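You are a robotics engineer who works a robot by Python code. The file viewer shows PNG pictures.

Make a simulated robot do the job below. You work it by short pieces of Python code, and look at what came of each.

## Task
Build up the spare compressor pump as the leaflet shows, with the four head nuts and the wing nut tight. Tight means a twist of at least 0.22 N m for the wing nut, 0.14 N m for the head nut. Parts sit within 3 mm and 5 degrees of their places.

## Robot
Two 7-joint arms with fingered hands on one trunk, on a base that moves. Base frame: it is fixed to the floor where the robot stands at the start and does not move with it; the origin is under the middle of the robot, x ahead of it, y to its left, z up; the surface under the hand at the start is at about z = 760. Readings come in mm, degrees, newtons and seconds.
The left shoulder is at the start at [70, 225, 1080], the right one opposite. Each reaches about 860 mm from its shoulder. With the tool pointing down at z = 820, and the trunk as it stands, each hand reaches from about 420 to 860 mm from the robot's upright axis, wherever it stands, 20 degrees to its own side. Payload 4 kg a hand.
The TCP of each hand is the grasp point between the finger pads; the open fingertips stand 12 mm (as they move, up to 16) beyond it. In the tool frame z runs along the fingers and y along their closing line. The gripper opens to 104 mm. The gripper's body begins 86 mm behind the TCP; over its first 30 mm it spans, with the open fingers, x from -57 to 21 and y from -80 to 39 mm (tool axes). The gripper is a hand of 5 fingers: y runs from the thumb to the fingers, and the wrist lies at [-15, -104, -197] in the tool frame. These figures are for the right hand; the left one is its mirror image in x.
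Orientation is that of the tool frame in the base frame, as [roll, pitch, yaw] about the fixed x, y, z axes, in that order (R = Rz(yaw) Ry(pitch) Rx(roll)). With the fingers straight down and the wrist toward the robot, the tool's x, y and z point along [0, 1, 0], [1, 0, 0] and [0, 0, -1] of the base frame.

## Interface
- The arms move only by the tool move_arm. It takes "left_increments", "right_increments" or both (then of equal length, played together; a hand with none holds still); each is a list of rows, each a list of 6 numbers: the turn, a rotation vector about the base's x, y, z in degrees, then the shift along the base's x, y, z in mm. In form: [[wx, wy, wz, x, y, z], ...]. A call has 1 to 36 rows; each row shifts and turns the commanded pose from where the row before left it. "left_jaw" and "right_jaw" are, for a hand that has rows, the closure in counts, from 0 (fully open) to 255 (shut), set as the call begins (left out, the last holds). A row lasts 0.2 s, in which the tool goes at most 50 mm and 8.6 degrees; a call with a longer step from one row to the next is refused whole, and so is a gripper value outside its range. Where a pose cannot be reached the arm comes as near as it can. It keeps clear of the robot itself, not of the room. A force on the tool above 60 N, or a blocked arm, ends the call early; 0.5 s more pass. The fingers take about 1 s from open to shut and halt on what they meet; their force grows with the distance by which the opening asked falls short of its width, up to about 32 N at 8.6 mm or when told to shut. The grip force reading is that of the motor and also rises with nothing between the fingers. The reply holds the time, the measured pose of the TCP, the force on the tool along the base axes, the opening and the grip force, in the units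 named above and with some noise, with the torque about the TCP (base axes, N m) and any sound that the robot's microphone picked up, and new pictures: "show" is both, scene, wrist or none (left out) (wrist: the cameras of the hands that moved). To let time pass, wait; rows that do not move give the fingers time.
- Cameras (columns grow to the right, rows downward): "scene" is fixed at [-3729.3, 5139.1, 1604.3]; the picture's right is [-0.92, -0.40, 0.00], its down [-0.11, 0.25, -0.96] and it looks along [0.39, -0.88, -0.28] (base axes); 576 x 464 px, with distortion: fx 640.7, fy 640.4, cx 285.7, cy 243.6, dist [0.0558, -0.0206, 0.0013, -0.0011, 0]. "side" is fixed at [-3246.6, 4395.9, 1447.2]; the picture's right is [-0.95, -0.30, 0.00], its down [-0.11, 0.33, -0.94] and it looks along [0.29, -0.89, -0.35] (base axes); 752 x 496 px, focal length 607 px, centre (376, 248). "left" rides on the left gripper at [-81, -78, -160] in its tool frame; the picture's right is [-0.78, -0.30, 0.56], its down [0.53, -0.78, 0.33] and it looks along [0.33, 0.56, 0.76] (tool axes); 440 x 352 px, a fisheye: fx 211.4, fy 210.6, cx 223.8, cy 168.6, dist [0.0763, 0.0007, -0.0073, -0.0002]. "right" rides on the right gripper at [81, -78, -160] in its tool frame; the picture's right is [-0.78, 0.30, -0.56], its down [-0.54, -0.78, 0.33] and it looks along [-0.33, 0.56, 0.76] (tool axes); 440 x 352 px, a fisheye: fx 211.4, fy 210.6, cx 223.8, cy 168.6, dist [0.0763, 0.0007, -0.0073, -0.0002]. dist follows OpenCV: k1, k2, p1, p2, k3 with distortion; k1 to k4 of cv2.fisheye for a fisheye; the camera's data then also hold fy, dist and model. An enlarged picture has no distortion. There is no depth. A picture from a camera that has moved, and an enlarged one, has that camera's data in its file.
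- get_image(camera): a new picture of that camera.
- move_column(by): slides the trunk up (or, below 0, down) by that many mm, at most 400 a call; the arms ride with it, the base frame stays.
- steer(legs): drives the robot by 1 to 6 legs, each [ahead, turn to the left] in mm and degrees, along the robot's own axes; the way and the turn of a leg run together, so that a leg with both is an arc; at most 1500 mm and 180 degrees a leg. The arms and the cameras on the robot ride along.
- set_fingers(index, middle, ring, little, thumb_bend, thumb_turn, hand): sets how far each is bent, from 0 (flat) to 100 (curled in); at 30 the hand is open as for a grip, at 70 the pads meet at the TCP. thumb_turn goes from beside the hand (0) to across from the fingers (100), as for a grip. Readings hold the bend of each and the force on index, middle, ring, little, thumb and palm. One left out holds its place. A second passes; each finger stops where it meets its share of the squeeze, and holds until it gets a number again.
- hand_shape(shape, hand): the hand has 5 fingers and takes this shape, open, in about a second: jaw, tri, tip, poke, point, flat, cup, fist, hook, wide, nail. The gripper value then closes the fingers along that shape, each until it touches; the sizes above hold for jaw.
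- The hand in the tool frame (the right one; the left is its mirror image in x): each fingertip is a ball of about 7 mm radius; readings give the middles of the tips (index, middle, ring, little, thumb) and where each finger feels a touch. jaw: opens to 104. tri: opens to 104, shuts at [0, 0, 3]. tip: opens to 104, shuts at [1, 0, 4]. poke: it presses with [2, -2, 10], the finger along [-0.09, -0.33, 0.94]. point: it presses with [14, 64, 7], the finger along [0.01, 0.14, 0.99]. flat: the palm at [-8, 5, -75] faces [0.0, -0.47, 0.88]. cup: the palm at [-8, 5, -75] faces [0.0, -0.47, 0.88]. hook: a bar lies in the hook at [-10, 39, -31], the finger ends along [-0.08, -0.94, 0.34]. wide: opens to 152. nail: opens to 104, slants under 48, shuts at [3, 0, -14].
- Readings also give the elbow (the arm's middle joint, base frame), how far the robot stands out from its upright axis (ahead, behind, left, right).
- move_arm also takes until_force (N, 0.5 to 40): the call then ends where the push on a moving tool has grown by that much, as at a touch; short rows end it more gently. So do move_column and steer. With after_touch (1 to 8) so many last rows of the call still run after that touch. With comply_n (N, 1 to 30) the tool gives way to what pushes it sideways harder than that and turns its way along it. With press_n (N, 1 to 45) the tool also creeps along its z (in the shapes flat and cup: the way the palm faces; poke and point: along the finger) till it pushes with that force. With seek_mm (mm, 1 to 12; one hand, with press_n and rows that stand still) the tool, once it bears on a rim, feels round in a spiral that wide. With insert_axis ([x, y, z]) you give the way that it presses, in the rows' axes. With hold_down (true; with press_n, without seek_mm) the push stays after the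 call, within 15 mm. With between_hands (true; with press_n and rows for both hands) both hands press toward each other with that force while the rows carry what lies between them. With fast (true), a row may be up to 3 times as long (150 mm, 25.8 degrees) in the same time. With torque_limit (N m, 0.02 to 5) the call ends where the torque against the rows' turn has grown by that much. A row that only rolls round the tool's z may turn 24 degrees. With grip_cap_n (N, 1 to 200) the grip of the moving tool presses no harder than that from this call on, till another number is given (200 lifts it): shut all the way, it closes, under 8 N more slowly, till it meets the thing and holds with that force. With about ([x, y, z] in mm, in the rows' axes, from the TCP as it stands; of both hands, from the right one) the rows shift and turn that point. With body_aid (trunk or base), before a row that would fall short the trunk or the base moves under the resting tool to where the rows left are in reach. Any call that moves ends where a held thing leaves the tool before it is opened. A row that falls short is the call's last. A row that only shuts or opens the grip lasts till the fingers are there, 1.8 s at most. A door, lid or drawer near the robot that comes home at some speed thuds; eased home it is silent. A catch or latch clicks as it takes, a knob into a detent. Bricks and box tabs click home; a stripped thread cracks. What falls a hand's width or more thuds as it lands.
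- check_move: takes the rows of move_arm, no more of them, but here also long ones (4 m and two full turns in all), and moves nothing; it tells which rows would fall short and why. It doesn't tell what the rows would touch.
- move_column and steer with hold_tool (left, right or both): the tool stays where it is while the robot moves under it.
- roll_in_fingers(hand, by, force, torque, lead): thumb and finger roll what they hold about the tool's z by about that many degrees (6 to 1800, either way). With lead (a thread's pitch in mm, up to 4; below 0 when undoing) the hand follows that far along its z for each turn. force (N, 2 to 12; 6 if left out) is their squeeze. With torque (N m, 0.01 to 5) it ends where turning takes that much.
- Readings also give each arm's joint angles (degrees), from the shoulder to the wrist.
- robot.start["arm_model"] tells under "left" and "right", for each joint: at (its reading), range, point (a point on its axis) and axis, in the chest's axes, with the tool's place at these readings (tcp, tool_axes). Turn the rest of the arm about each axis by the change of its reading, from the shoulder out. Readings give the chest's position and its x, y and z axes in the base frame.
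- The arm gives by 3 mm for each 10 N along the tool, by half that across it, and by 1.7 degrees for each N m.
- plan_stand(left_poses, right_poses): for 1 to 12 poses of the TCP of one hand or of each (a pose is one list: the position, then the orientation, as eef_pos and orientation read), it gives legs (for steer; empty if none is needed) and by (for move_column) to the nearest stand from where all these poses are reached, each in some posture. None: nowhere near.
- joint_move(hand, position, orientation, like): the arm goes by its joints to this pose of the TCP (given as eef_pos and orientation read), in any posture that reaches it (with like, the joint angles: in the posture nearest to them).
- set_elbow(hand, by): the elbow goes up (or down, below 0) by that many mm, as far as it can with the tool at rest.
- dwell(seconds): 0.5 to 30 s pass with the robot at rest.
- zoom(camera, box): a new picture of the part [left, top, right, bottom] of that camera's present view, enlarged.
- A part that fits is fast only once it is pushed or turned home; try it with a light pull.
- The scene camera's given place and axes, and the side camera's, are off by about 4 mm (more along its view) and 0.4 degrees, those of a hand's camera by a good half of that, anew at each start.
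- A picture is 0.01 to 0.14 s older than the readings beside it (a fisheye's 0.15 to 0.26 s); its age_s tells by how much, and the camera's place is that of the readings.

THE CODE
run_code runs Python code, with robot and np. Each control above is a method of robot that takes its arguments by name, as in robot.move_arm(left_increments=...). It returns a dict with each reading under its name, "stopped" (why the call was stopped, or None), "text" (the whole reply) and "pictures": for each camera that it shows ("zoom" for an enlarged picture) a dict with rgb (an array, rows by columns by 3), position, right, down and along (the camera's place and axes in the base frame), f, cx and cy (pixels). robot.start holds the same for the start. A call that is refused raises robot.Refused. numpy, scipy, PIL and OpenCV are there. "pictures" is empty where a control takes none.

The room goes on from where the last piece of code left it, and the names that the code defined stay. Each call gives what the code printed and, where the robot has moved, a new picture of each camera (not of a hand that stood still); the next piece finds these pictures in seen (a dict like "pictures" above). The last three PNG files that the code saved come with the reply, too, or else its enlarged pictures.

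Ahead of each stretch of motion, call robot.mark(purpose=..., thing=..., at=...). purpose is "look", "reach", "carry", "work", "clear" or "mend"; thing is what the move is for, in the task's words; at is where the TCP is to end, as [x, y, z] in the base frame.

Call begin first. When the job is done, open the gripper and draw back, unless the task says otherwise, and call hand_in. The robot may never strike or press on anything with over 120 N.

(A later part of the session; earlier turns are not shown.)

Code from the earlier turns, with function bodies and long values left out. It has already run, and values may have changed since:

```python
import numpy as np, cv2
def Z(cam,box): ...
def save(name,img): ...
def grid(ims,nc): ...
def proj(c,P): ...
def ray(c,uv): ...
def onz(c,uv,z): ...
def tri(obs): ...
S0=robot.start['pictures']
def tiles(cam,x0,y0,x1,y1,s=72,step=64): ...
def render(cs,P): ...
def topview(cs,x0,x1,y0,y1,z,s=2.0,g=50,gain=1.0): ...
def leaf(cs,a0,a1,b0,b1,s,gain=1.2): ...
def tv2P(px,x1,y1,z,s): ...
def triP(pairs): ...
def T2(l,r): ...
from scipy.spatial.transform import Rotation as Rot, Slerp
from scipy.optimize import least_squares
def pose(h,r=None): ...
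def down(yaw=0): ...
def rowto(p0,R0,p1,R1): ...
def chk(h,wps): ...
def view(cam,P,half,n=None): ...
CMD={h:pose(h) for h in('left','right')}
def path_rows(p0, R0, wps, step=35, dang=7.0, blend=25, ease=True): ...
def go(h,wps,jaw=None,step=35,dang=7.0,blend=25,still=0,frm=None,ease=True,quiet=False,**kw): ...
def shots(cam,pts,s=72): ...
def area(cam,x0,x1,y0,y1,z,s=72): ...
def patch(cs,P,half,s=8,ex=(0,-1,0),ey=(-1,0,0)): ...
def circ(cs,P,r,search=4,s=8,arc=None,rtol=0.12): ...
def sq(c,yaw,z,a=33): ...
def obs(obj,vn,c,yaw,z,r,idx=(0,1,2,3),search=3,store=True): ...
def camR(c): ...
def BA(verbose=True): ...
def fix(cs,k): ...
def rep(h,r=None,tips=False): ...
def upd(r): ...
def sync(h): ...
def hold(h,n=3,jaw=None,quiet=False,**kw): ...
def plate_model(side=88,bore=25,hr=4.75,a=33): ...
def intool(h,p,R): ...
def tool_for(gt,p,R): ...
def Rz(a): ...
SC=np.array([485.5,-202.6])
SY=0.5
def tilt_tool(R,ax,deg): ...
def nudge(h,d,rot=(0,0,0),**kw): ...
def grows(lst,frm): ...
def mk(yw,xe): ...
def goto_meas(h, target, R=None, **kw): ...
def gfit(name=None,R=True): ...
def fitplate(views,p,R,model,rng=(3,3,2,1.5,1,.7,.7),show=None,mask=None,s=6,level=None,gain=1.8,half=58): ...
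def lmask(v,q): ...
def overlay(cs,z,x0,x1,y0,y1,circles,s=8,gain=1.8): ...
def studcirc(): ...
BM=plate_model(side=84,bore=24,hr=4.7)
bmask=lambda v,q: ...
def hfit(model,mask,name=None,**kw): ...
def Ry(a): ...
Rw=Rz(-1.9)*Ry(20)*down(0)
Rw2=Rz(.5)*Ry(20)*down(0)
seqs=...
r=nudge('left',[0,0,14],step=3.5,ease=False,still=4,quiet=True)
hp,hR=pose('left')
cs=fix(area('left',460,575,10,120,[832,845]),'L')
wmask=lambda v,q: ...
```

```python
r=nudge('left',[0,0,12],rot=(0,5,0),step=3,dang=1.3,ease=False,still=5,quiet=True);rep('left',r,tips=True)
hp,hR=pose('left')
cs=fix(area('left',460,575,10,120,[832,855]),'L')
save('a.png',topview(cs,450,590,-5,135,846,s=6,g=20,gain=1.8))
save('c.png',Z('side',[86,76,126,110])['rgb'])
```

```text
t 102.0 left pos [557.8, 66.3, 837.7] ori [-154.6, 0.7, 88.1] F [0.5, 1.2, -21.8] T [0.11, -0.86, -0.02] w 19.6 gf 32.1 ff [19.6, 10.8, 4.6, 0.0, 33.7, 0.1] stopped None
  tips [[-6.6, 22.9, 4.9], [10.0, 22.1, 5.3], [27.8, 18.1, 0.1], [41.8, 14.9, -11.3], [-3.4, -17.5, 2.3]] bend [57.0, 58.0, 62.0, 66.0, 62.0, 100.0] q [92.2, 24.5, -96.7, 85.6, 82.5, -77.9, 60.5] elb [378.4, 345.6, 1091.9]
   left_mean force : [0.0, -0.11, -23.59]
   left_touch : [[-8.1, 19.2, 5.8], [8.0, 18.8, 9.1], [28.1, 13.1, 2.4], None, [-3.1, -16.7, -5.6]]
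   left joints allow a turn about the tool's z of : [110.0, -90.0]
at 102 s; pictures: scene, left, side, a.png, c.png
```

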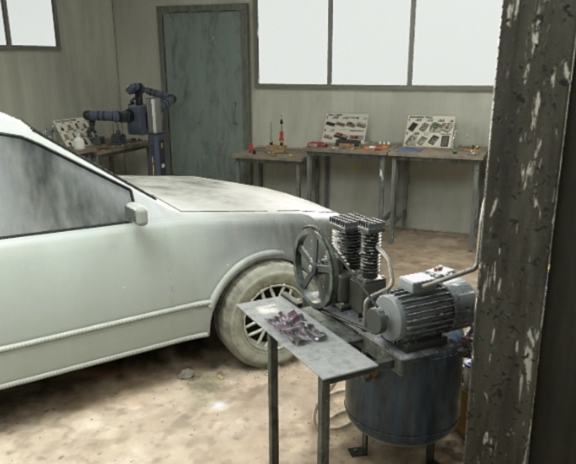

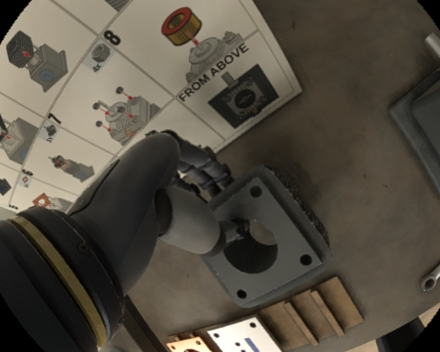

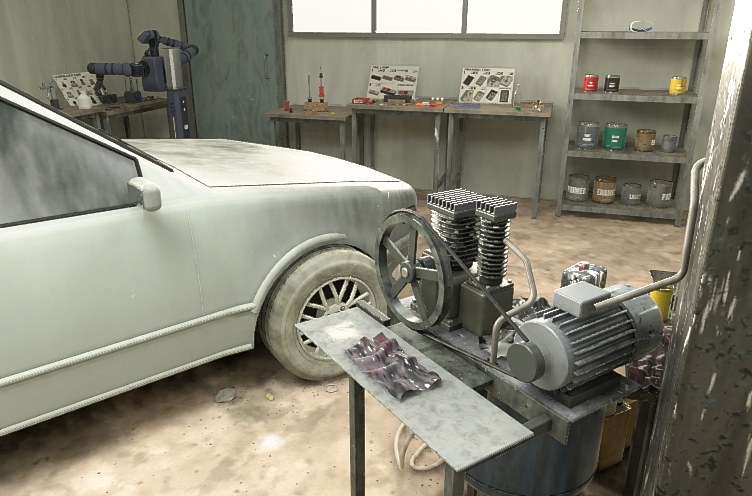

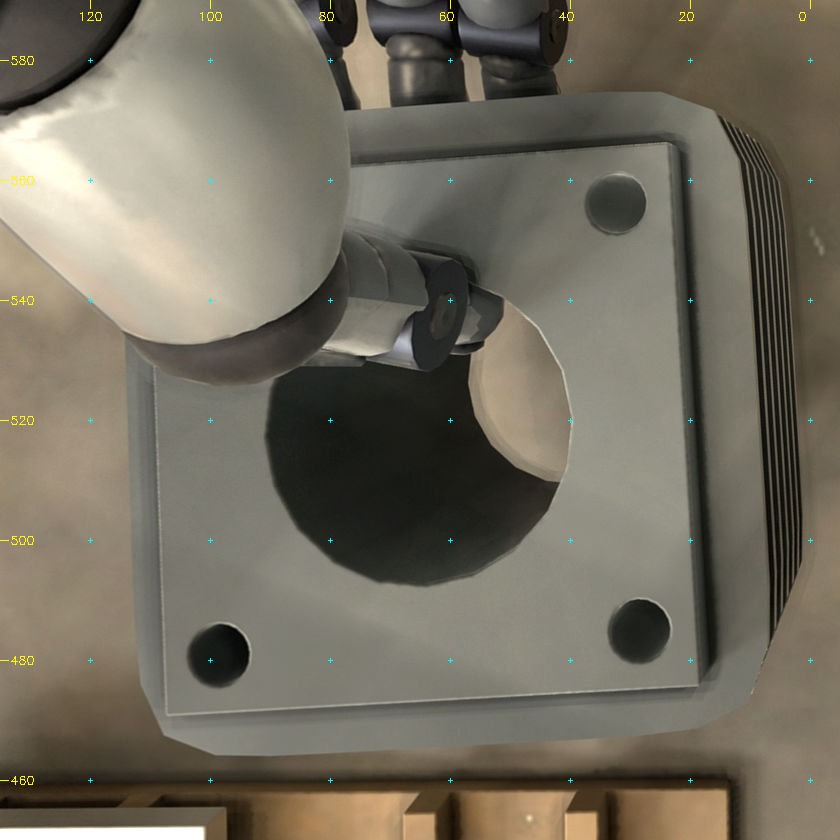

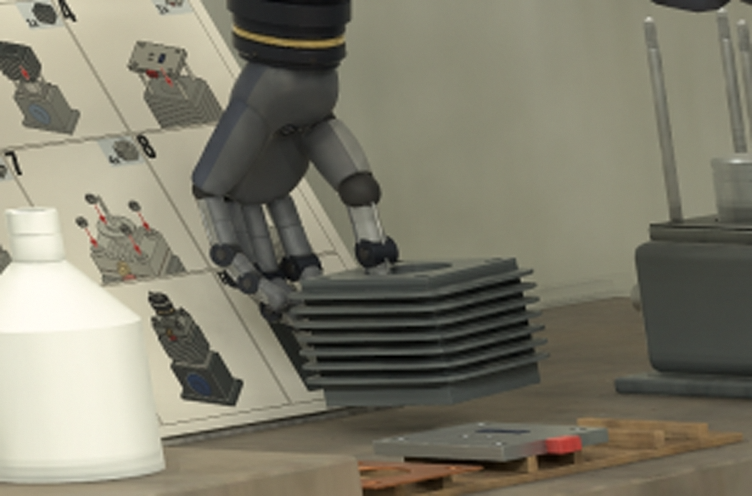

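```python
def pnp(o,world_pts,model_pts,p0,R0):
    d=np.array(world_pts,float)-o;d/=np.linalg.norm(d,axis=1)[:,None];M=np.array(model_pts,float)
    def f(x):
        q=p0+x[:3]+(Rot.from_rotvec(x[3:],degrees=True)*R0).apply(M)-o
        return np.r_[((q/np.linalg.norm(q,axis=1)[:,None]-d)*160).ravel(),x*1e-3]
    s=least_squares(f,np.zeros(6));print('pnp res',np.abs(s.fun).max().round(2))
    return p0+s.x[:3],Rot.from_rotvec(s.x[3:],degrees=True)*R0
px=[(615,203),(639,630),(218,655),(669,143),(697,684),(167,714)]
gp,gR=pnp(cs[0]['position'],[tv2P(q,590,135,846,6) for q in px],[(33,-33,0),(-33,-33,0),(-33,33,0),(42,-42,0),(-42,-42,0),(-42,42,0)],np.array([518,66,855.]),Rz(3))
print(gp,gR.as_euler('xyz',degrees=True))
wmask=lambda v,q:q[1]<-14 or (q[0]<0) or (q[0]>41 and q[1]<5)
gp,gR=fitplate([cs],gp,gR,BM,show='a.png',mask=wmask,rng=(1,.7,.7))
gt=intool('left',gp,gR);print(gt[0].round(2),(down(0)*gt[1]).as_euler('xyz',degrees=True).round(2))
r=hold('left',10)
g1,gp,gR=hfit(BM,wmask,'b.png',rng=(1.5,1,.7,.7))
```

```text
pnp res 0.27
[520.83971053  60.77584836 855.79837123] [-1.59835332  2.98117181  3.84746437]
fit [520.76  60.74 856.36] [-1.62  2.43  3.87] inl 126 / 152
[ -7.01 -41.24  -0.98] [ -3.62 -22.9    6.29]
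t 104.0 left pos [556.9, 66.4, 837.0] ori [-154.5, 0.6, 88.1] F [-0.1, -0.3, -23.1] T [0.09, -0.86, -0.02] w 19.5 gf 32.0 ff [20.4, 11.0, 4.3, 0.0, 34.6, 0.0] stopped None
  tips [[-6.6, 22.9, 4.9], [10.0, 22.1, 5.3], [27.8, 18.1, 0.1], [41.8, 14.9, -11.3], [-3.4, -17.5, 2.3]] bend [57.0, 58.0, 62.0, 66.0, 62.0, 100.0] q [92.1, 24.5, -96.8, 85.6, 82.5, -77.8, 60.4] elb [378.2, 343.7, 1092.4]
   left_mean force : [-0.13, -0.09, -23.57]
   left_touch : [[-7.6, 19.5, 6.2], [7.7, 19.0, 10.1], [28.2, 13.2, 2.7], None, [-2.9, -16.3, -5.7]]
   left joints allow a turn about the tool's z of : [110.0, -90.0]
fit [520.89  61.12 854.39] [-1.74  2.46  4.31] inl 130 / 152
  in tool [ -6.65 -39.78  -0.22] [ -4.06 -22.95   6.76]
at 104 s; pictures: scene, side, a.png, b.png
```

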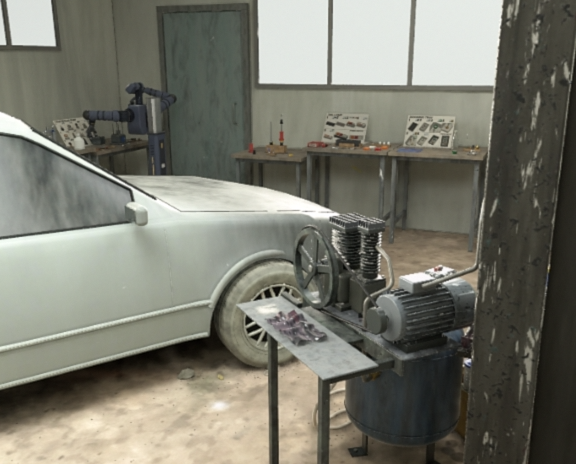

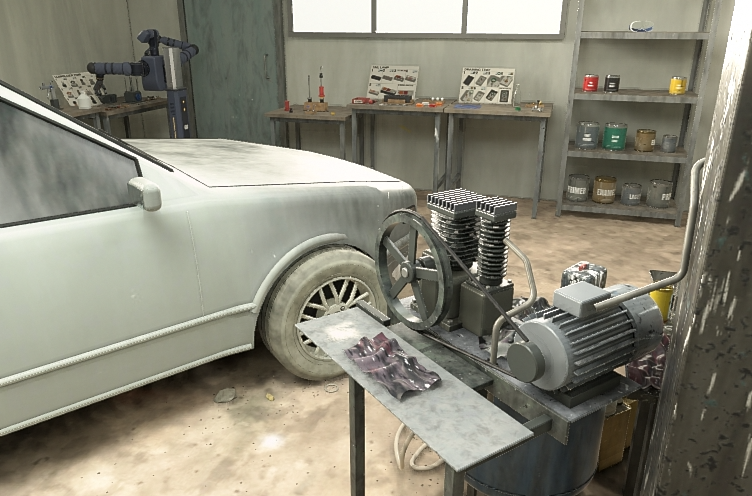

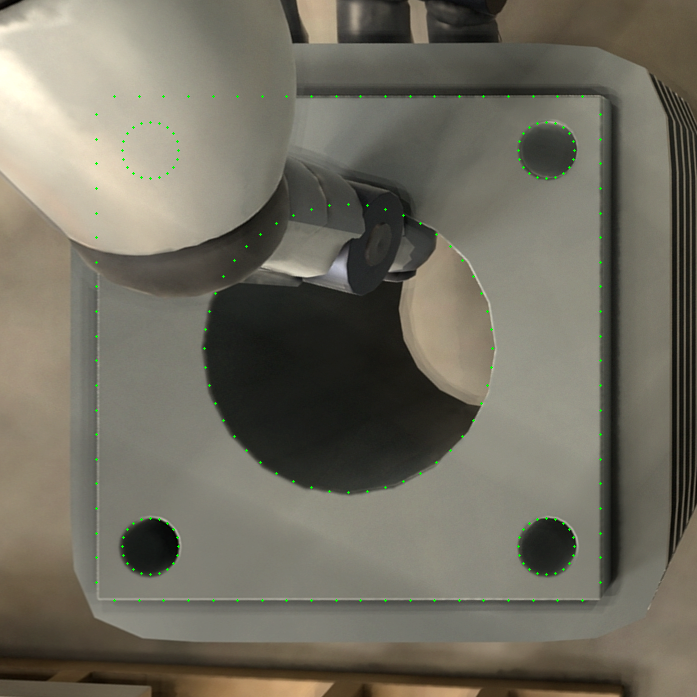

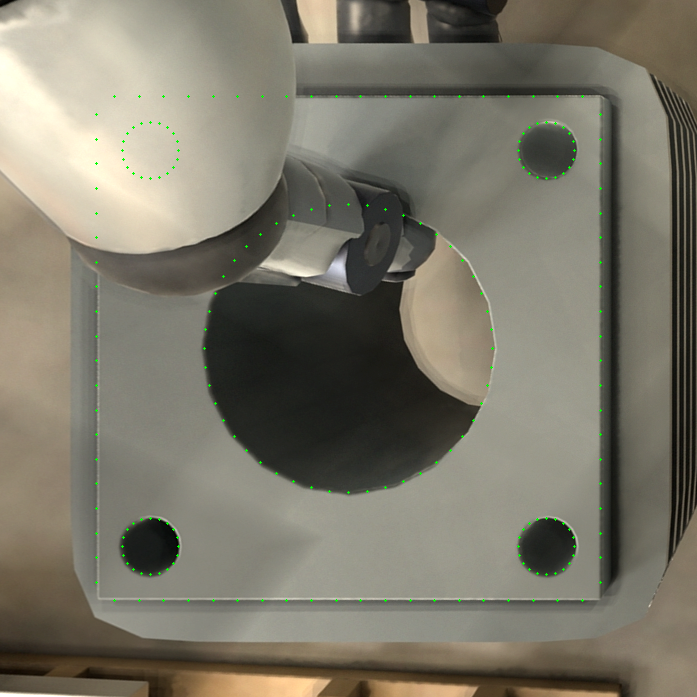

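```python
hp0,hR0=pose('left',robot.start);c0=S0['left']
MOUNT={'L':(np.array([-81.,-78,-160]),hR0.inv().as_matrix()@camR(c0))}
hp0r,hR0r=pose('right',robot.start)
MOUNT['R']=(np.array([81.,-78,-160]),hR0r.inv().as_matrix()@camR(S0['right']))
print(hR0.inv().apply(c0['position']-hp0),hR0r.inv().apply(S0['right']['position']-hp0r))
def camtool(c,k='L'):  # tool pose implied by a raw camera record
    R=Rot.from_matrix(camR(c)@MOUNT[k][1].T);return c['position']-R.apply(MOUNT[k][0]),R
def hfit(model,mask,name=None,extra=(),**kw):
    hp,hR=pose('left');P=hp+hR.apply(gt[0])
    raw=area('left',P[0]-50,P[0]+50,P[1]-50,P[1]+50,[P[2]]+list(extra));cs=fix(raw,'L');hp,hR=camtool(raw[0]);P=hp+hR.apply(gt[0])
    gp,gR=fitplate([cs],P,hR*gt[1],model,show=name,mask=mask,**kw)
    g=(hR.inv().apply(gp-hp),hR.inv()*gR);print('  in tool',g[0].round(2),(down(0)*g[1]).as_euler('xyz',degrees=True).round(2),'cam-tool',hp.round(1));return g,gp,gR,cs
gt=g1;gt,gp,gR,cs=hfit(BM,wmask,rng=(2,1.5,1,.7,.7))
r=upd(robot.move_column(by=140));rep('left',r,tips=True);sync('left');sync('right')
if not r['stopped']:
    tp,tR=tool_for(gt,[*SC,977.7+72+12],Rz(SY));print(tp)
    p,R=CMD['left']
    wps=[([548,10,tp[2]+2],tR),([535,-100,tp[2]+6],tR),(tp+[0,0,4],tR),(tp,tR)]
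    c=robot.check_move(left_increments=path_rows(p,R,wps,step=20));print(c['text'].split('\n')[0])
    if 'every row' in c['text']:
        r=go('left',wps,step=20,still=4,quiet=True);rep('left',r,tips=True)
        gt,gp,gR,cs=hfit(BM,wmask,'a.png',rng=(3,2,1.5,1,.7,.7))
save('c.png',Z('side',[100,40,160,100])['rgb'])
```

```text
[ -81.3         -76.82010643 -160.43432067] [  81.5446145   -77.82153644 -160.1223417 ]
fit [520.9   61.13 854.36] [-1.75  2.48  4.3 ] inl 126 / 152
  in tool [ -6.44 -39.86   0.46] [ -4.12 -22.9    6.91] cam-tool [557.3  66.1 837.6]
t 106.3 left pos [558.2, 65.1, 976.3] ori [-154.3, 0.5, 87.9] F [0.9, -0.6, -24.4] T [0.11, -0.89, -0.02] w 19.5 gf 32.3 ff [20.4, 11.0, 4.4, 0.1, 34.4, 0.0] stopped None
  tips [[-6.6, 22.9, 4.9], [11.0, 21.4, 4.7], [27.8, 18.1, 0.1], [41.8, 14.9, -11.3], [-3.6, -18.5, 3.1]] bend [57.0, 58.0, 62.0, 66.0, 62.0, 100.0] q [91.9, 24.4, -96.9, 85.5, 82.4, -77.7, 60.5] elb [379.7, 342.4, 1230.8]
   left_touch : [[-7.9, 20.7, 5.3], [7.6, 19.0, 9.6], [27.5, 13.3, 2.3], None, [-3.1, -15.4, -6.6]]
[ 522.81683258 -199.57967444 1046.57746276]
every row is in reach
t 111.5 left pos [521.2, -200.5, 1048.3] ori [-156.7, -1.4, 84.3] F [0.5, -0.8, -23.8] T [0.09, -0.85, 0.03] w 19.5 gf 32.3 ff [20.5, 10.3, 3.7, 0.0, 34.5, 0.0] stopped None
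  tips [[-7.2, 23.8, 5.3], [11.0, 21.4, 4.7], [27.8, 16.7, 0.3], [41.8, 14.9, -11.3], [-3.5, -16.4, 3.2]] bend [56.0, 58.0, 63.0, 66.0, 62.0, 99.0] q [96.7, -19.6, -91.2, 49.4, 84.0, -86.4, 63.4] elb [376.1, 98.2, 1260.4]
   left_mean force : [0.05, -0.16, -23.57]
   left_touch : [[-7.3, 19.9, 6.1], [8.8, 18.2, 11.5], [26.2, 12.1, 2.2], None, [-3.4, -15.4, -5.1]]
   left joints allow a turn about the tool's z of : [80.0, 0.0]
fit [ 485.97 -205.58 1064.61] [ 2.81 -2.72  1.78] inl 79 / 131
  in tool [ -9.48 -39.14  -1.21] [ -1.76 -25.44   8.3 ] cam-tool [ 522.3 -199.3 1048.4]
at 111 s; pictures: scene, right, left, side, a.png, c.png
```

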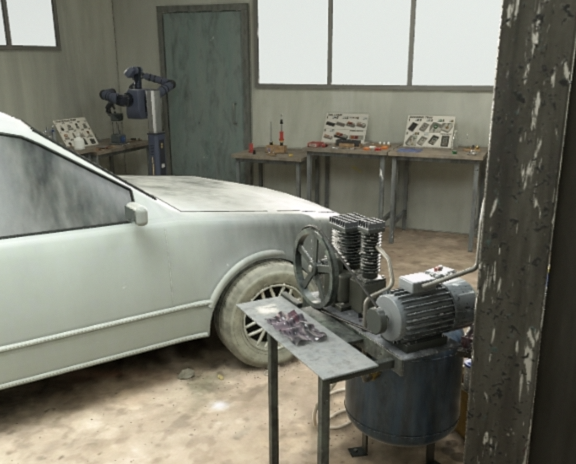

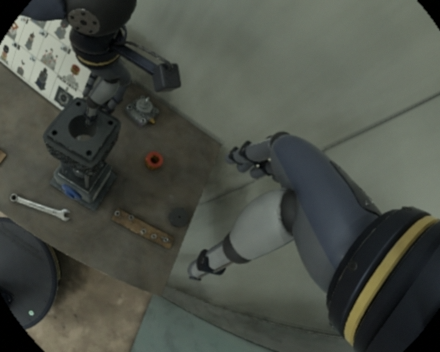

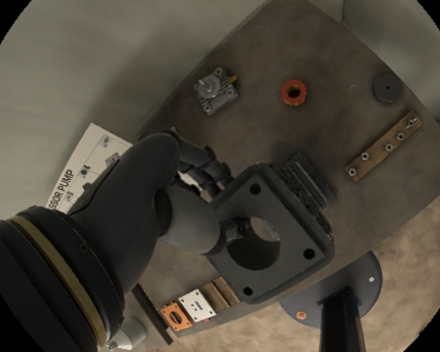

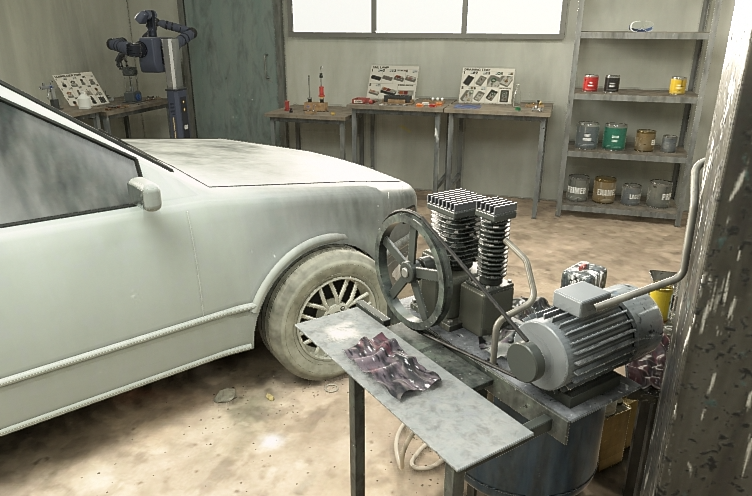

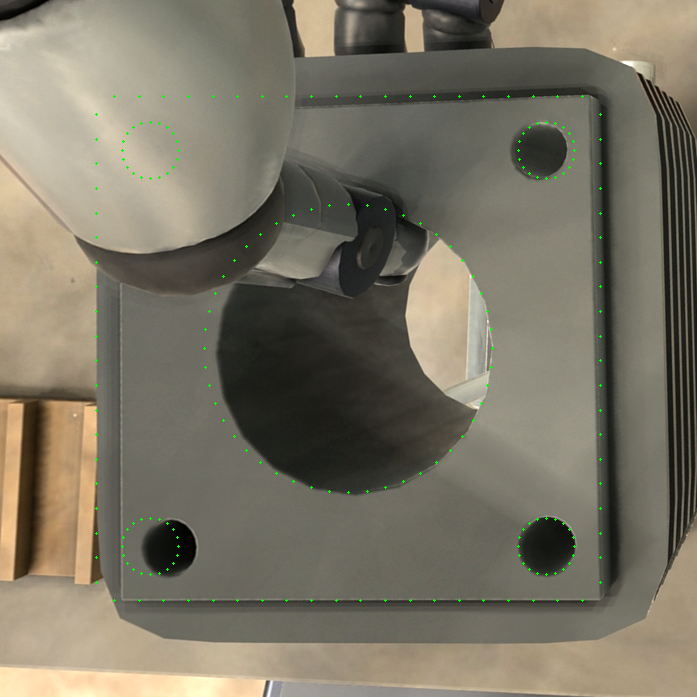

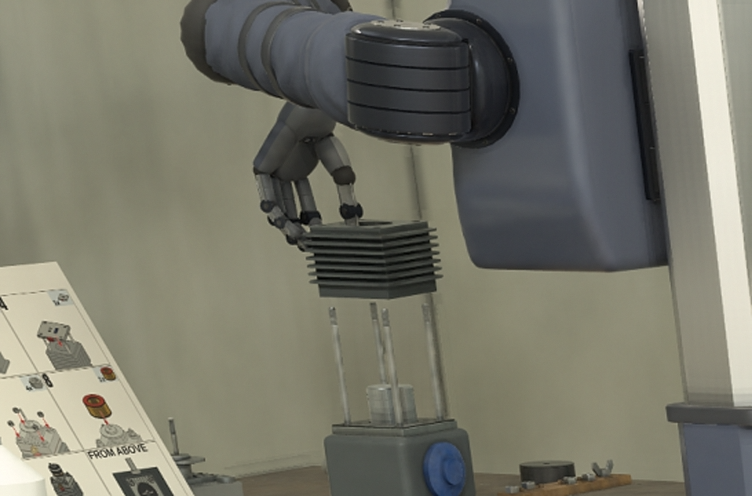

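```python
def pp(px,p,R,half=58,s=6): return p+R.apply([half-px[1]/s,half-px[0]/s,0])
px=[(540,151),(546,545),(169,547),(589,96),(599,599),(121,599)]
gp,gR=pnp(cs[0]['position'],[pp(q,gp,gR) for q in px],[(33,-33,0),(-33,-33,0),(-33,33,0),(42,-42,0),(-42,-42,0),(-42,42,0)],gp,gR)
print(gp,gR.as_euler('xyz',degrees=True))
gp,gR=fitplate([cs],gp,gR,BM,mask=wmask,rng=(1,.7,.7))
rawR=area('right',425,545,-262,-142,[858,920,978,1062]);cr=fix(rawR,'R')
gpr,gRr=fitplate([cr],gp,gR,BM,show='a.png',mask=lambda v,q:not(q[0]>5 and abs(q[1])<25),rng=(3,2,1.5,1,.7))
print('bottom L',gp+gR.apply([0,0,-72]),'R',gpr+gRr.apply([0,0,-72]))
save('b.png',overlay(cr,978,400,560,-280,-120,studcirc()+[(gp+gR.apply(q),.3,(255,255,0)) for q in[(-42,-42,-72),(-42,42,-72),(42,-42,-72),(-42,-42,0),(-42,42,0),(42,-42,0)]],s=6))
```

```text
pnp res 0.16
[ 485.15501207 -204.4003207  1060.17882579] [-1.55028974  0.01479951  3.53775362]
fit [ 485.16 -204.45 1060.81] [-1.65 -0.5   3.62] inl 122 / 151
fit [ 485.36 -206.05 1061.41] [-1.73 -0.7   3.24] inl 138 / 174
bottom L [ 485.91242436 -206.4696144   988.83848602] R [ 486.3628547  -208.16314436  989.44449216]
at 111 s; pictures: a.png, b.png
```

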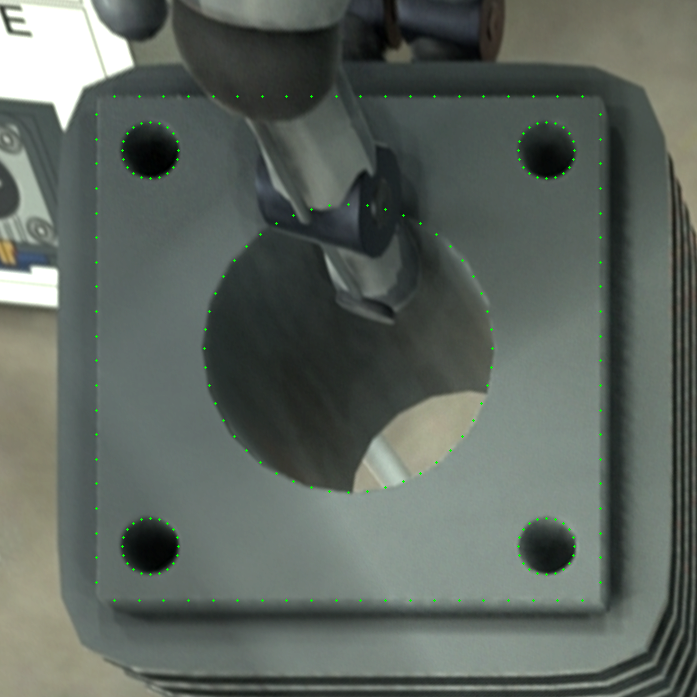

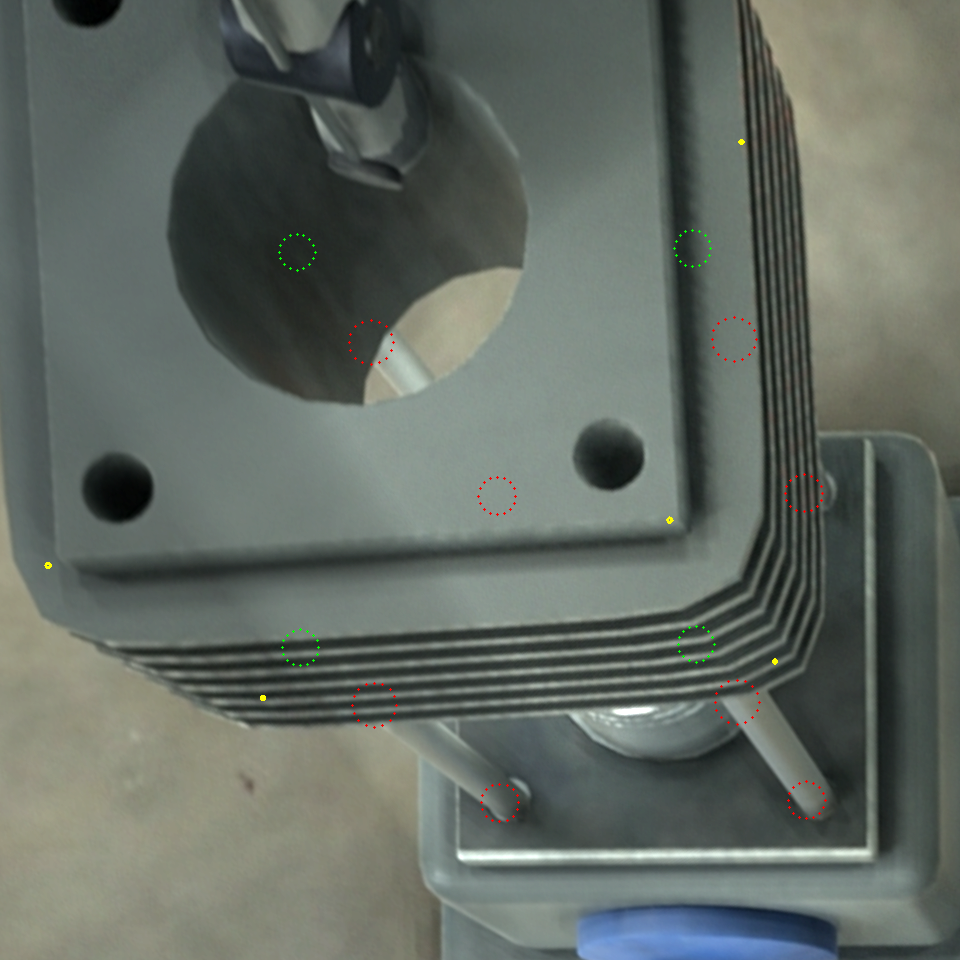

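```python
def servo(h,gp,gR,tp_,tR_,**kw):
    # move the held thing from its measured pose to the wanted one
    D=tR_*gR.inv();p,R=CMD[h];hp=pose(h)[0]
    q=p+(np.array(tp_,float)+D.apply(hp-gp)-hp)
    c=robot.check_move(**{h+'_increments':[[float(x) for x in rowto(p,R,q,D*R)]]})['text'].split('\n')[0]
    print('servo',(q-p).round(2),D.as_rotvec(degrees=True).round(2),c)
    if 'every row' not in c: return None
    return go(h,[(q,D*R)],quiet=True,**kw)
def bmeasure():
    global gt,gp,gR,cs,cr
    gt,gp,gR,cs=hfit(BM,wmask,'a.png',rng=(2,1.5,1,.7,.7))
    cr=fix(area('right',425,545,-262,-142,[858,920,978,gp[2]]),'R')
    gpr,gRr=fitplate([cr],gp+[0,-1.5,0],gR,BM,mask=lambda v,q:not(q[0]>5 and abs(q[1])<25),rng=(2,1.5,1,.7))
    print('bottom L',(gp+gR.apply([0,0,-72])).round(2),'R',(gpr+gRr.apply([0,0,-72])).round(2))
    save('b.png',overlay(cr,978,400,560,-280,-120,studcirc(),s=6))
    return gpr,gRr
hp,hR=pose('left');gp=np.array([485.2,-204.5,1061]);gR=Rot.from_euler('xyz',[-1.7,-.6,3.45],degrees=True)
c=robot.get_image(camera='left')['pictures']['left'];hp,hR=camtool(c);gt=(hR.inv().apply(gp-hp),hR.inv()*gR)
r=servo('left',gp,gR,[*SC,977.7+72+4.5],Rz(SY),step=3,dang=1.2,still=4)
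if r: rep('left',r,tips=True);gpr,gRr=bmeasure()
```

```text
servo [ 0.32  0.43 -7.12] [ 1.68  0.66 -2.94] every row is in reach
t 113.3 left pos [523.1, -200.0, 1039.6] ori [-155.9, -3.0, 81.5] F [0.1, 0.1, -23.9] T [0.06, -0.87, -0.01] w 19.5 gf 31.7 ff [20.6, 10.6, 3.2, 0.0, 34.4, 0.0] stopped None
  tips [[-7.2, 23.8, 5.3], [11.0, 21.4, 4.7], [27.7, 15.8, 0.3], [41.8, 14.9, -11.3], [-4.6, -17.4, 2.5]] bend [56.0, 58.0, 63.0, 66.0, 62.0, 99.0] q [95.9, -21.2, -91.7, 46.6, 83.8, -86.7, 59.2] elb [369.4, 87.3, 1258.0]
   left_mean force : [-0.09, 0.0, -23.71]
   left_touch : [[-6.8, 20.0, 7.2], [8.1, 19.3, 11.4], [26.8, 11.5, 1.5], None, [-3.8, -15.7, -5.2]]
   left joints allow a turn about the tool's z of : [70.0, 0.0]
fit [ 484.22 -204.17 1053.02] [-0.16 -0.44  1.03] inl 123 / 150
  in tool [ -8.82 -38.24   3.42] [ -7.33 -23.4   10.52] cam-tool [ 521.6 -200.3 1041.2]
fit [ 485.25 -205.53 1052.76] [-0.47 -0.53  0.91] inl 139 / 172
bottom L [ 484.78 -204.36  981.03] R [ 485.92 -206.12  980.76]
at 113 s; pictures: scene, left, side, a.png, b.png
```

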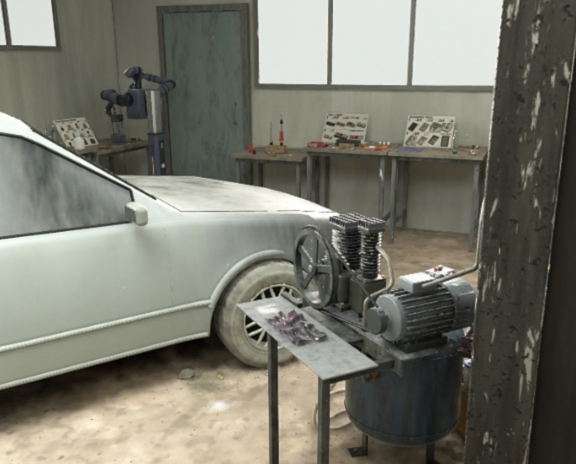

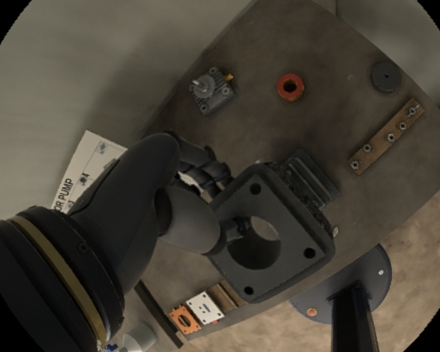

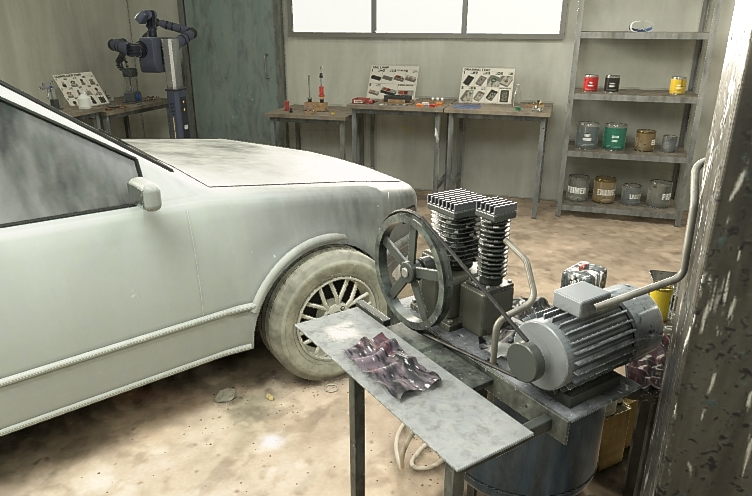

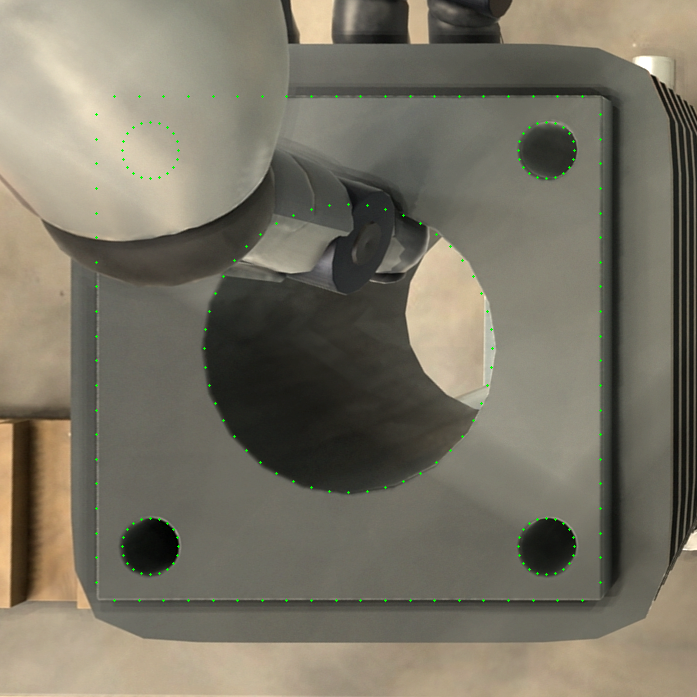

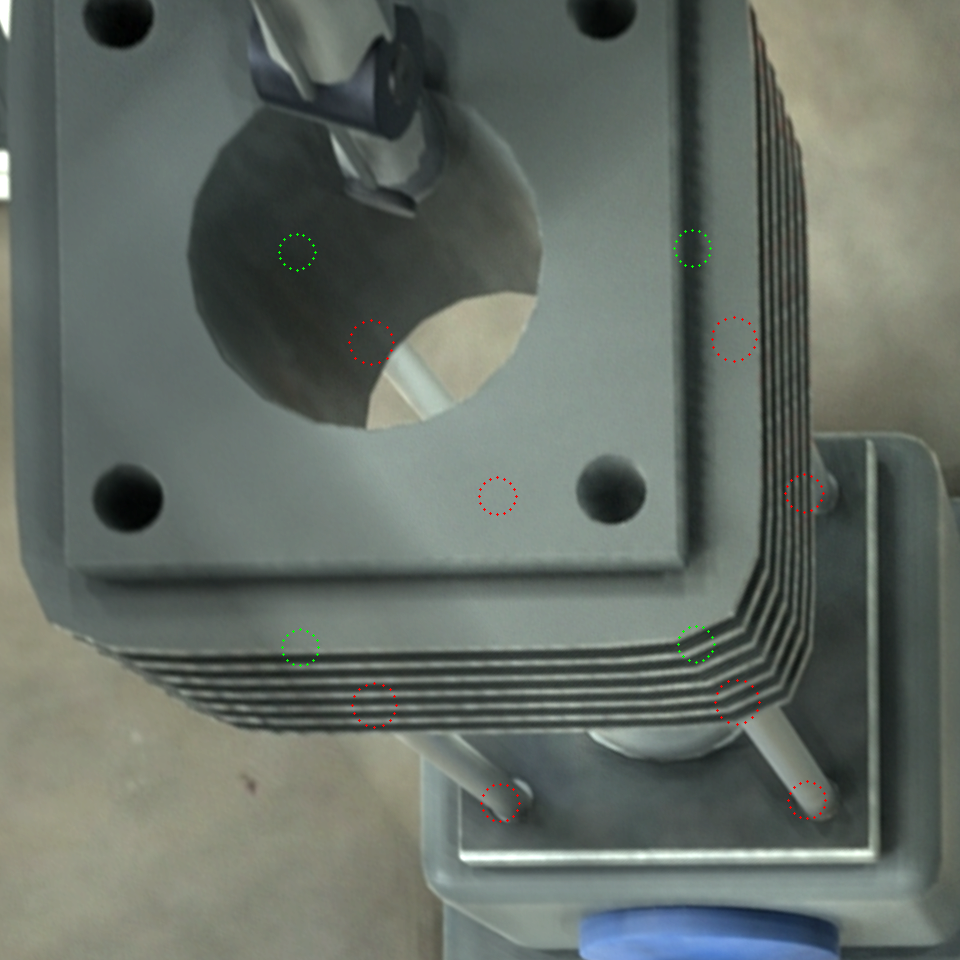

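```python
D=Rot.from_rotvec([.25,.4,-.5],degrees=True);hp=pose('left')[0];foot=np.array([485.4,-204.3,981])
d=foot+D.apply(hp-foot)-hp+[0.1,1.7,-1]
rows=[list(D.as_rotvec(degrees=True))+list(d),[0]*6]+[[0,0,0,0,0,-3.]]*3+[[0,0,0,0,0,-5.]]*3
rows=[[float(x) for x in q] for q in rows]
r=upd(robot.move_arm(left_increments=rows,until_force=8));rep('left',r,tips=True)
p,R=CMD['left'];CMD['left']=(p+np.sum(rows,0)[3:],D*R) if not r['stopped'] else pose('left')
save('c.png',Z('side',[110,60,160,100])['rgb'])
```

```text
t 115.8 left pos [522.0, -196.4, 1012.4] ori [-155.8, -3.0, 80.9] F [-0.3, -2.0, -22.9] T [0.04, -0.87, -0.05] w 19.5 gf 32.2 ff [20.4, 10.5, 2.9, 0.1, 34.3, 0.0] stopped None
  tips [[-7.2, 23.8, 5.3], [11.0, 21.4, 4.7], [27.7, 15.8, 0.3], [41.8, 14.9, -11.3], [-4.6, -17.4, 2.5]] bend [56.0, 58.0, 64.0, 66.0, 62.0, 99.0] q [95.2, -20.6, -95.5, 47.6, 86.0, -83.6, 59.3] elb [372.9, 91.7, 1249.7]
   left_touch : [[-7.4, 21.1, 7.6], [7.6, 18.7, 11.0], [27.0, 12.3, 1.7], None, [-3.7, -16.1, -4.6]]
   left joints allow a turn about the tool's z of : [70.0, 0.0]
at 116 s; pictures: scene, left, side, c.png
```

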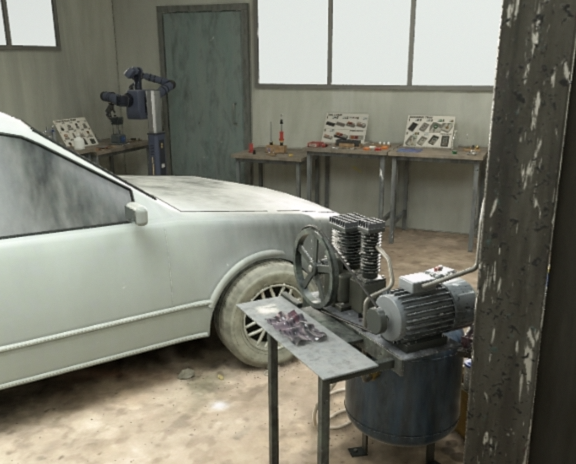

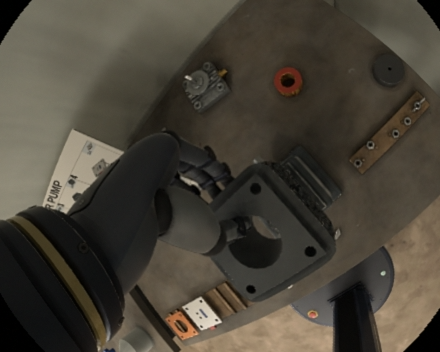

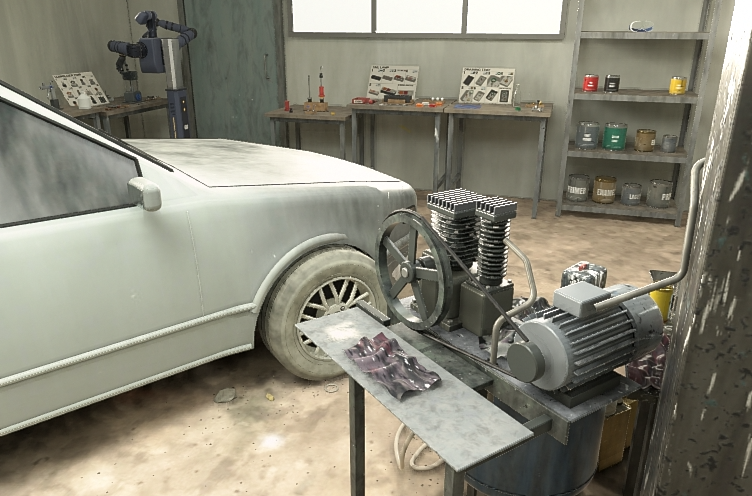

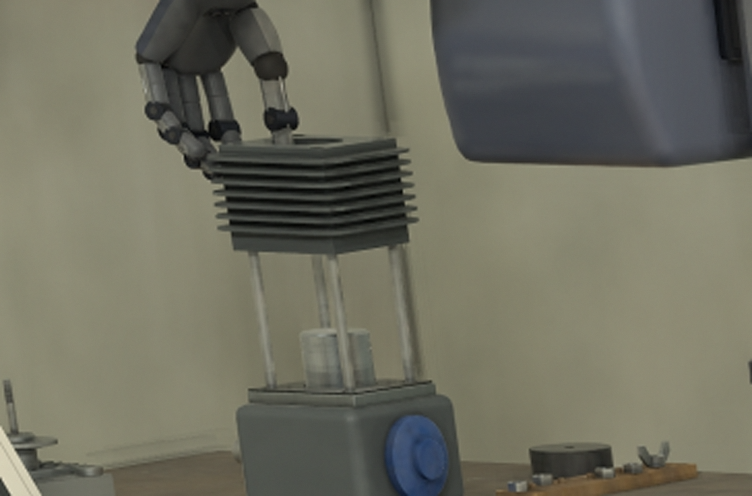

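```python
p,R=CMD['left']
wps=[(p+[0.3,-1.2,-10],R),(p+[0.3,-1.2,-106],R)]
c=robot.check_move(left_increments=path_rows(p,R,wps,step=5,ease=False,blend=2))['text'].split('\n')[0];print(c)
if 'every row' in c:
    r=go('left',wps,step=5,ease=False,blend=2,until_force=14,quiet=True);rep('left',r,tips=True)
    save('c.png',Z('side',[110,62,160,102])['rgb'])
```

```text
left hand would fall short: row 18, 19, 20, 21, 22 (row 18: the arm would meet the robot's body; short by 5.0 mm and 0.0 degrees; the last pose is in reach with the trunk moved by -50.0 mm; with body_aid the robot looks for a place from which the rows are in reach)
at 116 s; pictures: scene, side
```

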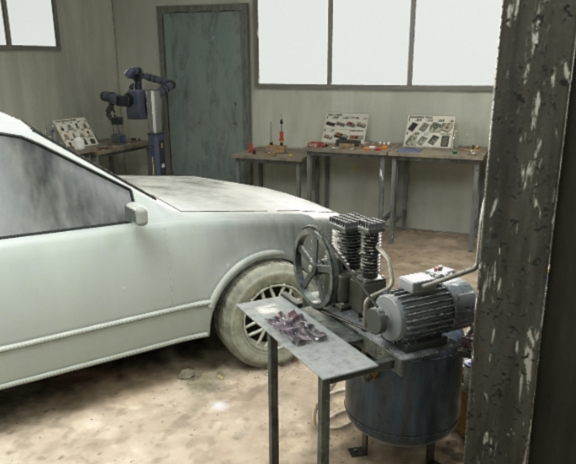

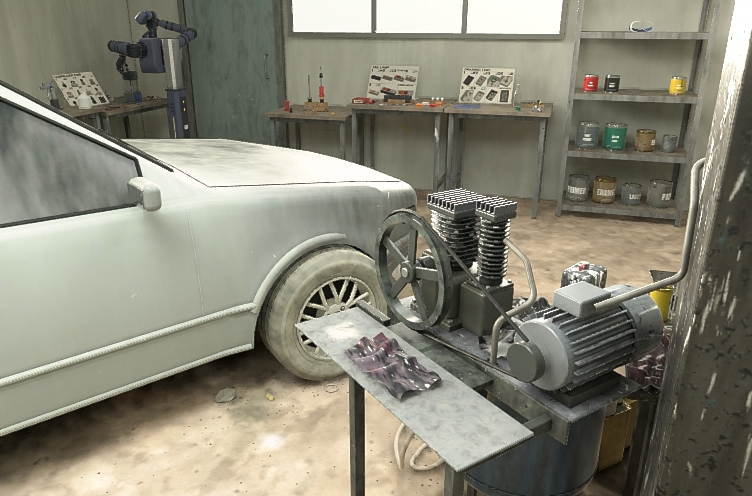

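```python
r=upd(robot.move_column(by=-30,until_force=14));rep('left',r)
if not r['stopped']:
    CMD['left']=(CMD['left'][0]-[0,0,30],CMD['left'][1]);sync('right');p,R=CMD['left']
    wps=[(p+[0.3,-1.2,-10],R),(p+[0.3,-1.2,-76],R)]
    c=robot.check_move(left_increments=path_rows(p,R,wps,step=5,ease=False,blend=2))['text'].split('\n')[0];print(c)
    if 'every row' in c:
        r=go('left',wps,step=5,ease=False,blend=2,until_force=14,quiet=True);rep('left',r,tips=True)
save('c.png',Z('side',[110,62,160,102])['rgb'])
```

```text
t 118.2 left pos [522.3, -196.2, 983.3] ori [-155.7, -2.9, 80.8] F [-1.3, -4.1, -23.2] T [0.04, -0.83, -0.08] w 19.8 gf 31.8 ff [20.3, 9.9, 3.0, 0.1, 34.2, 0.0] stopped None
   left_touch : [[-8.1, 20.7, 7.2], [8.7, 18.7, 10.8], [26.7, 10.7, 3.0], None, [-4.9, -14.6, -3.2]]
every row is in reach
t 121.9 left pos [524.4, -195.9, 922.2] ori [-155.7, -3.1, 80.8] F [1.6, -1.3, -14.3] T [0.08, -0.79, 0.07] w 17.8 gf 31.7 ff [21.0, 10.9, 2.2, 0.1, 33.0, 0.1] stopped stopped in row 16 (left hand): the force on the tool changed by as much as was asked; the commanded pose now lies on the row's line, as far along as the tool got
  tips [[-8.0, 22.0, 4.9], [11.0, 21.0, 4.7], [27.3, 14.9, -0.5], [42.2, 13.5, -12.1], [-5.1, -15.5, 3.6]] bend [58.0, 59.0, 65.0, 67.0, 63.0, 99.0] q [85.9, -21.4, -93.7, 45.2, 76.3, -81.7, 58.7] elb [368.9, 85.0, 1169.0]
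   left_touch : [[-10.3, 22.5, 9.6], [7.5, 18.3, 11.9], [23.7, 13.6, 5.3], None, [-4.9, -14.8, -0.1]]
   left joints allow a turn about the tool's z of : [70.0, 0.0]
   stopped in row 16 (left hand) : the force on the tool changed by as much as was asked; the commanded pose now lies on the row's line, as far along as the tool got
at 122 s; pictures: scene, right, left, side, c.png
```

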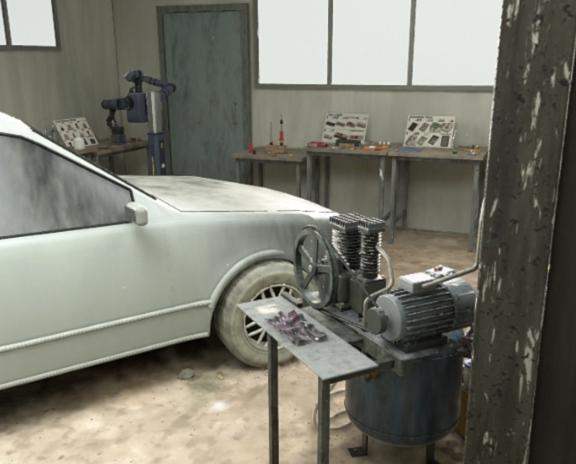

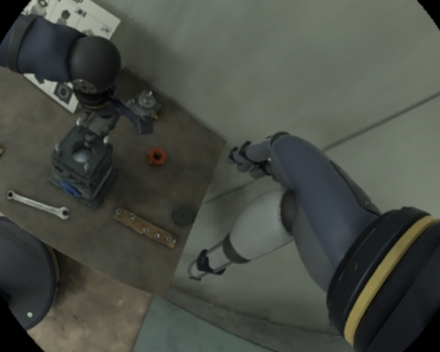

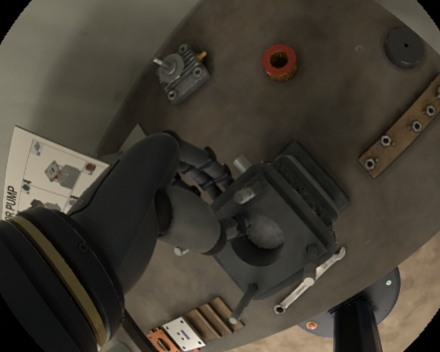

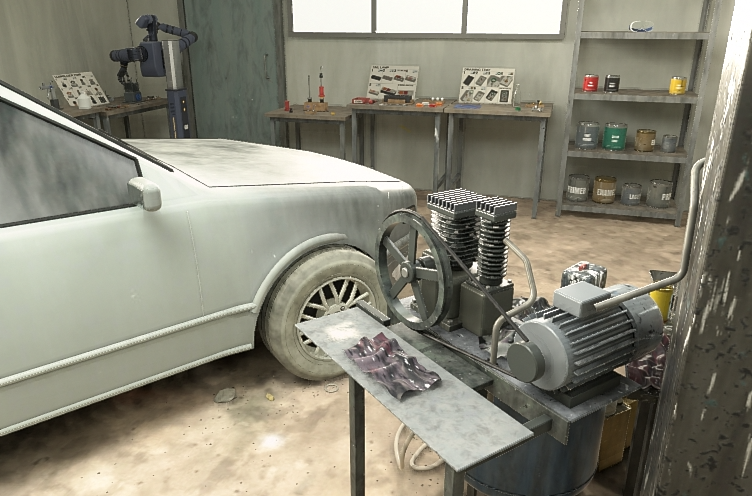

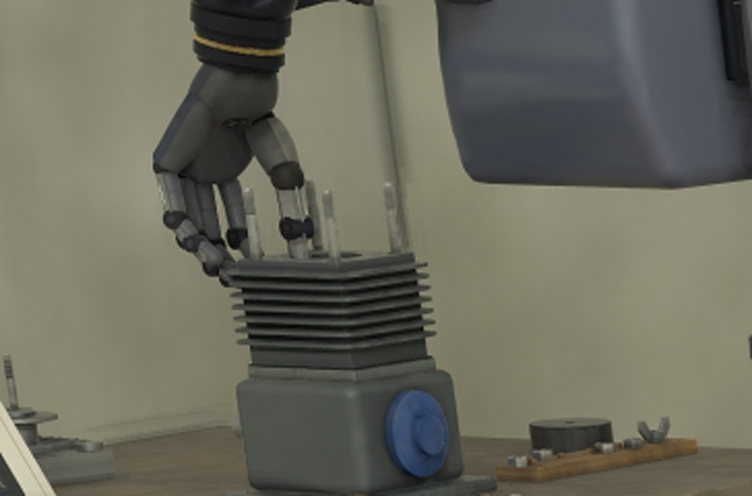

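```python
robot.mark(purpose='clear',thing='cylinder barrel',at=[523,-196,1012])
r=hold('left',2,jaw=186)
sync('left');p,R=CMD['left']
VP=np.array([374,186.3]);
wps=[(p+[-1,0,45],R),([522,-196,1015],R),([480,-60,1010],Rz(-40)*Ry(8)*down(0))]
wps2=[([400,120,900],down(-80)),([374,184,815],down(-89.5)),([374,184,777],down(-89.5))]
c=chk('left',wps+wps2+[([374,184,850],down(-89.5)),([440,-50,1003],down(-89.5)),([485,-203,1003],down(-89.5)),([485,-203,930],down(-89.5))])['text'].split('\n')[0];print(c)
r=go('left',wps,step=30,blend=15,still=2,quiet=True);rep('left',r,tips=True)
cs=fix(area('left',430,540,-260,-150,[858,931,978]),'L');cr=fix(area('right',430,540,-260,-150,[858,931,978]),'R')
gp,gR=fitplate([cs],[485.5,-202.6,930.5],Rz(.5),BM,show='a.png',rng=(2,1.5,1,.7))
gpr,gRr=fitplate([cr],[485.5,-204,930.5],Rz(.5),BM,rng=(2,1.5,1,.7))
save('c.png',Z('side',[115,72,160,102])['rgb'])
```

```text
t 125.0 left pos [525.0, -198.2, 922.9] ori [-155.6, -3.3, 80.9] F [0.3, 0.5, -0.2] T [0.02, 0.02, -0.02] w 42.7 gf 0.1 ff [0.0, 0.0, 0.0, 0.0, 0.0, 0.1] stopped None
  tips [[-5.7, 27.7, 4.2], [10.4, 27.9, 4.0], [27.5, 28.2, -0.6], [42.6, 29.3, -12.4], [-0.2, -28.9, 3.4]] bend [54.0, 54.0, 55.0, 55.0, 53.0, 100.0] q [85.7, -22.5, -93.5, 43.1, 76.2, -81.7, 57.5] elb [365.9, 83.0, 1170.1]
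   left_mean force : [-0.05, -0.05, -2.34]
   left joints allow a turn about the tool's z of : [70.0, 0.0]
every row is in reach
t 127.7 left pos [477.0, -57.8, 1007.3] ori [-172.3, 0.1, 50.0] F [0.3, 0.2, -0.2] T [0.03, 0.0, 0.01] w 42.7 gf 0.0 ff [0.0, 0.0, 0.1, 0.1, 0.0, 0.0] stopped None
  tips [[-5.7, 27.7, 4.2], [10.4, 27.9, 4.0], [27.5, 28.2, -0.6], [42.6, 29.3, -12.4], [-0.2, -28.9, 3.4]] bend [54.0, 54.0, 55.0, 55.0, 53.0, 100.0] q [91.3, 18.5, -87.0, 104.7, 70.6, -72.9, 48.9] elb [388.4, 310.6, 1199.2]
   left_mean force : [-0.38, 0.32, -0.06]
   left joints allow a turn about the tool's z of : [140.0, -130.0]
fit [ 483.31 -200.64  932.4 ] [0.52 0.01 1.01] inl 97 / 176
fit [ 485.24 -204.71  932.77] [-0.16  0.41  0.64] inl 117 / 177
at 128 s; pictures: scene, left, side, a.png, c.png
```

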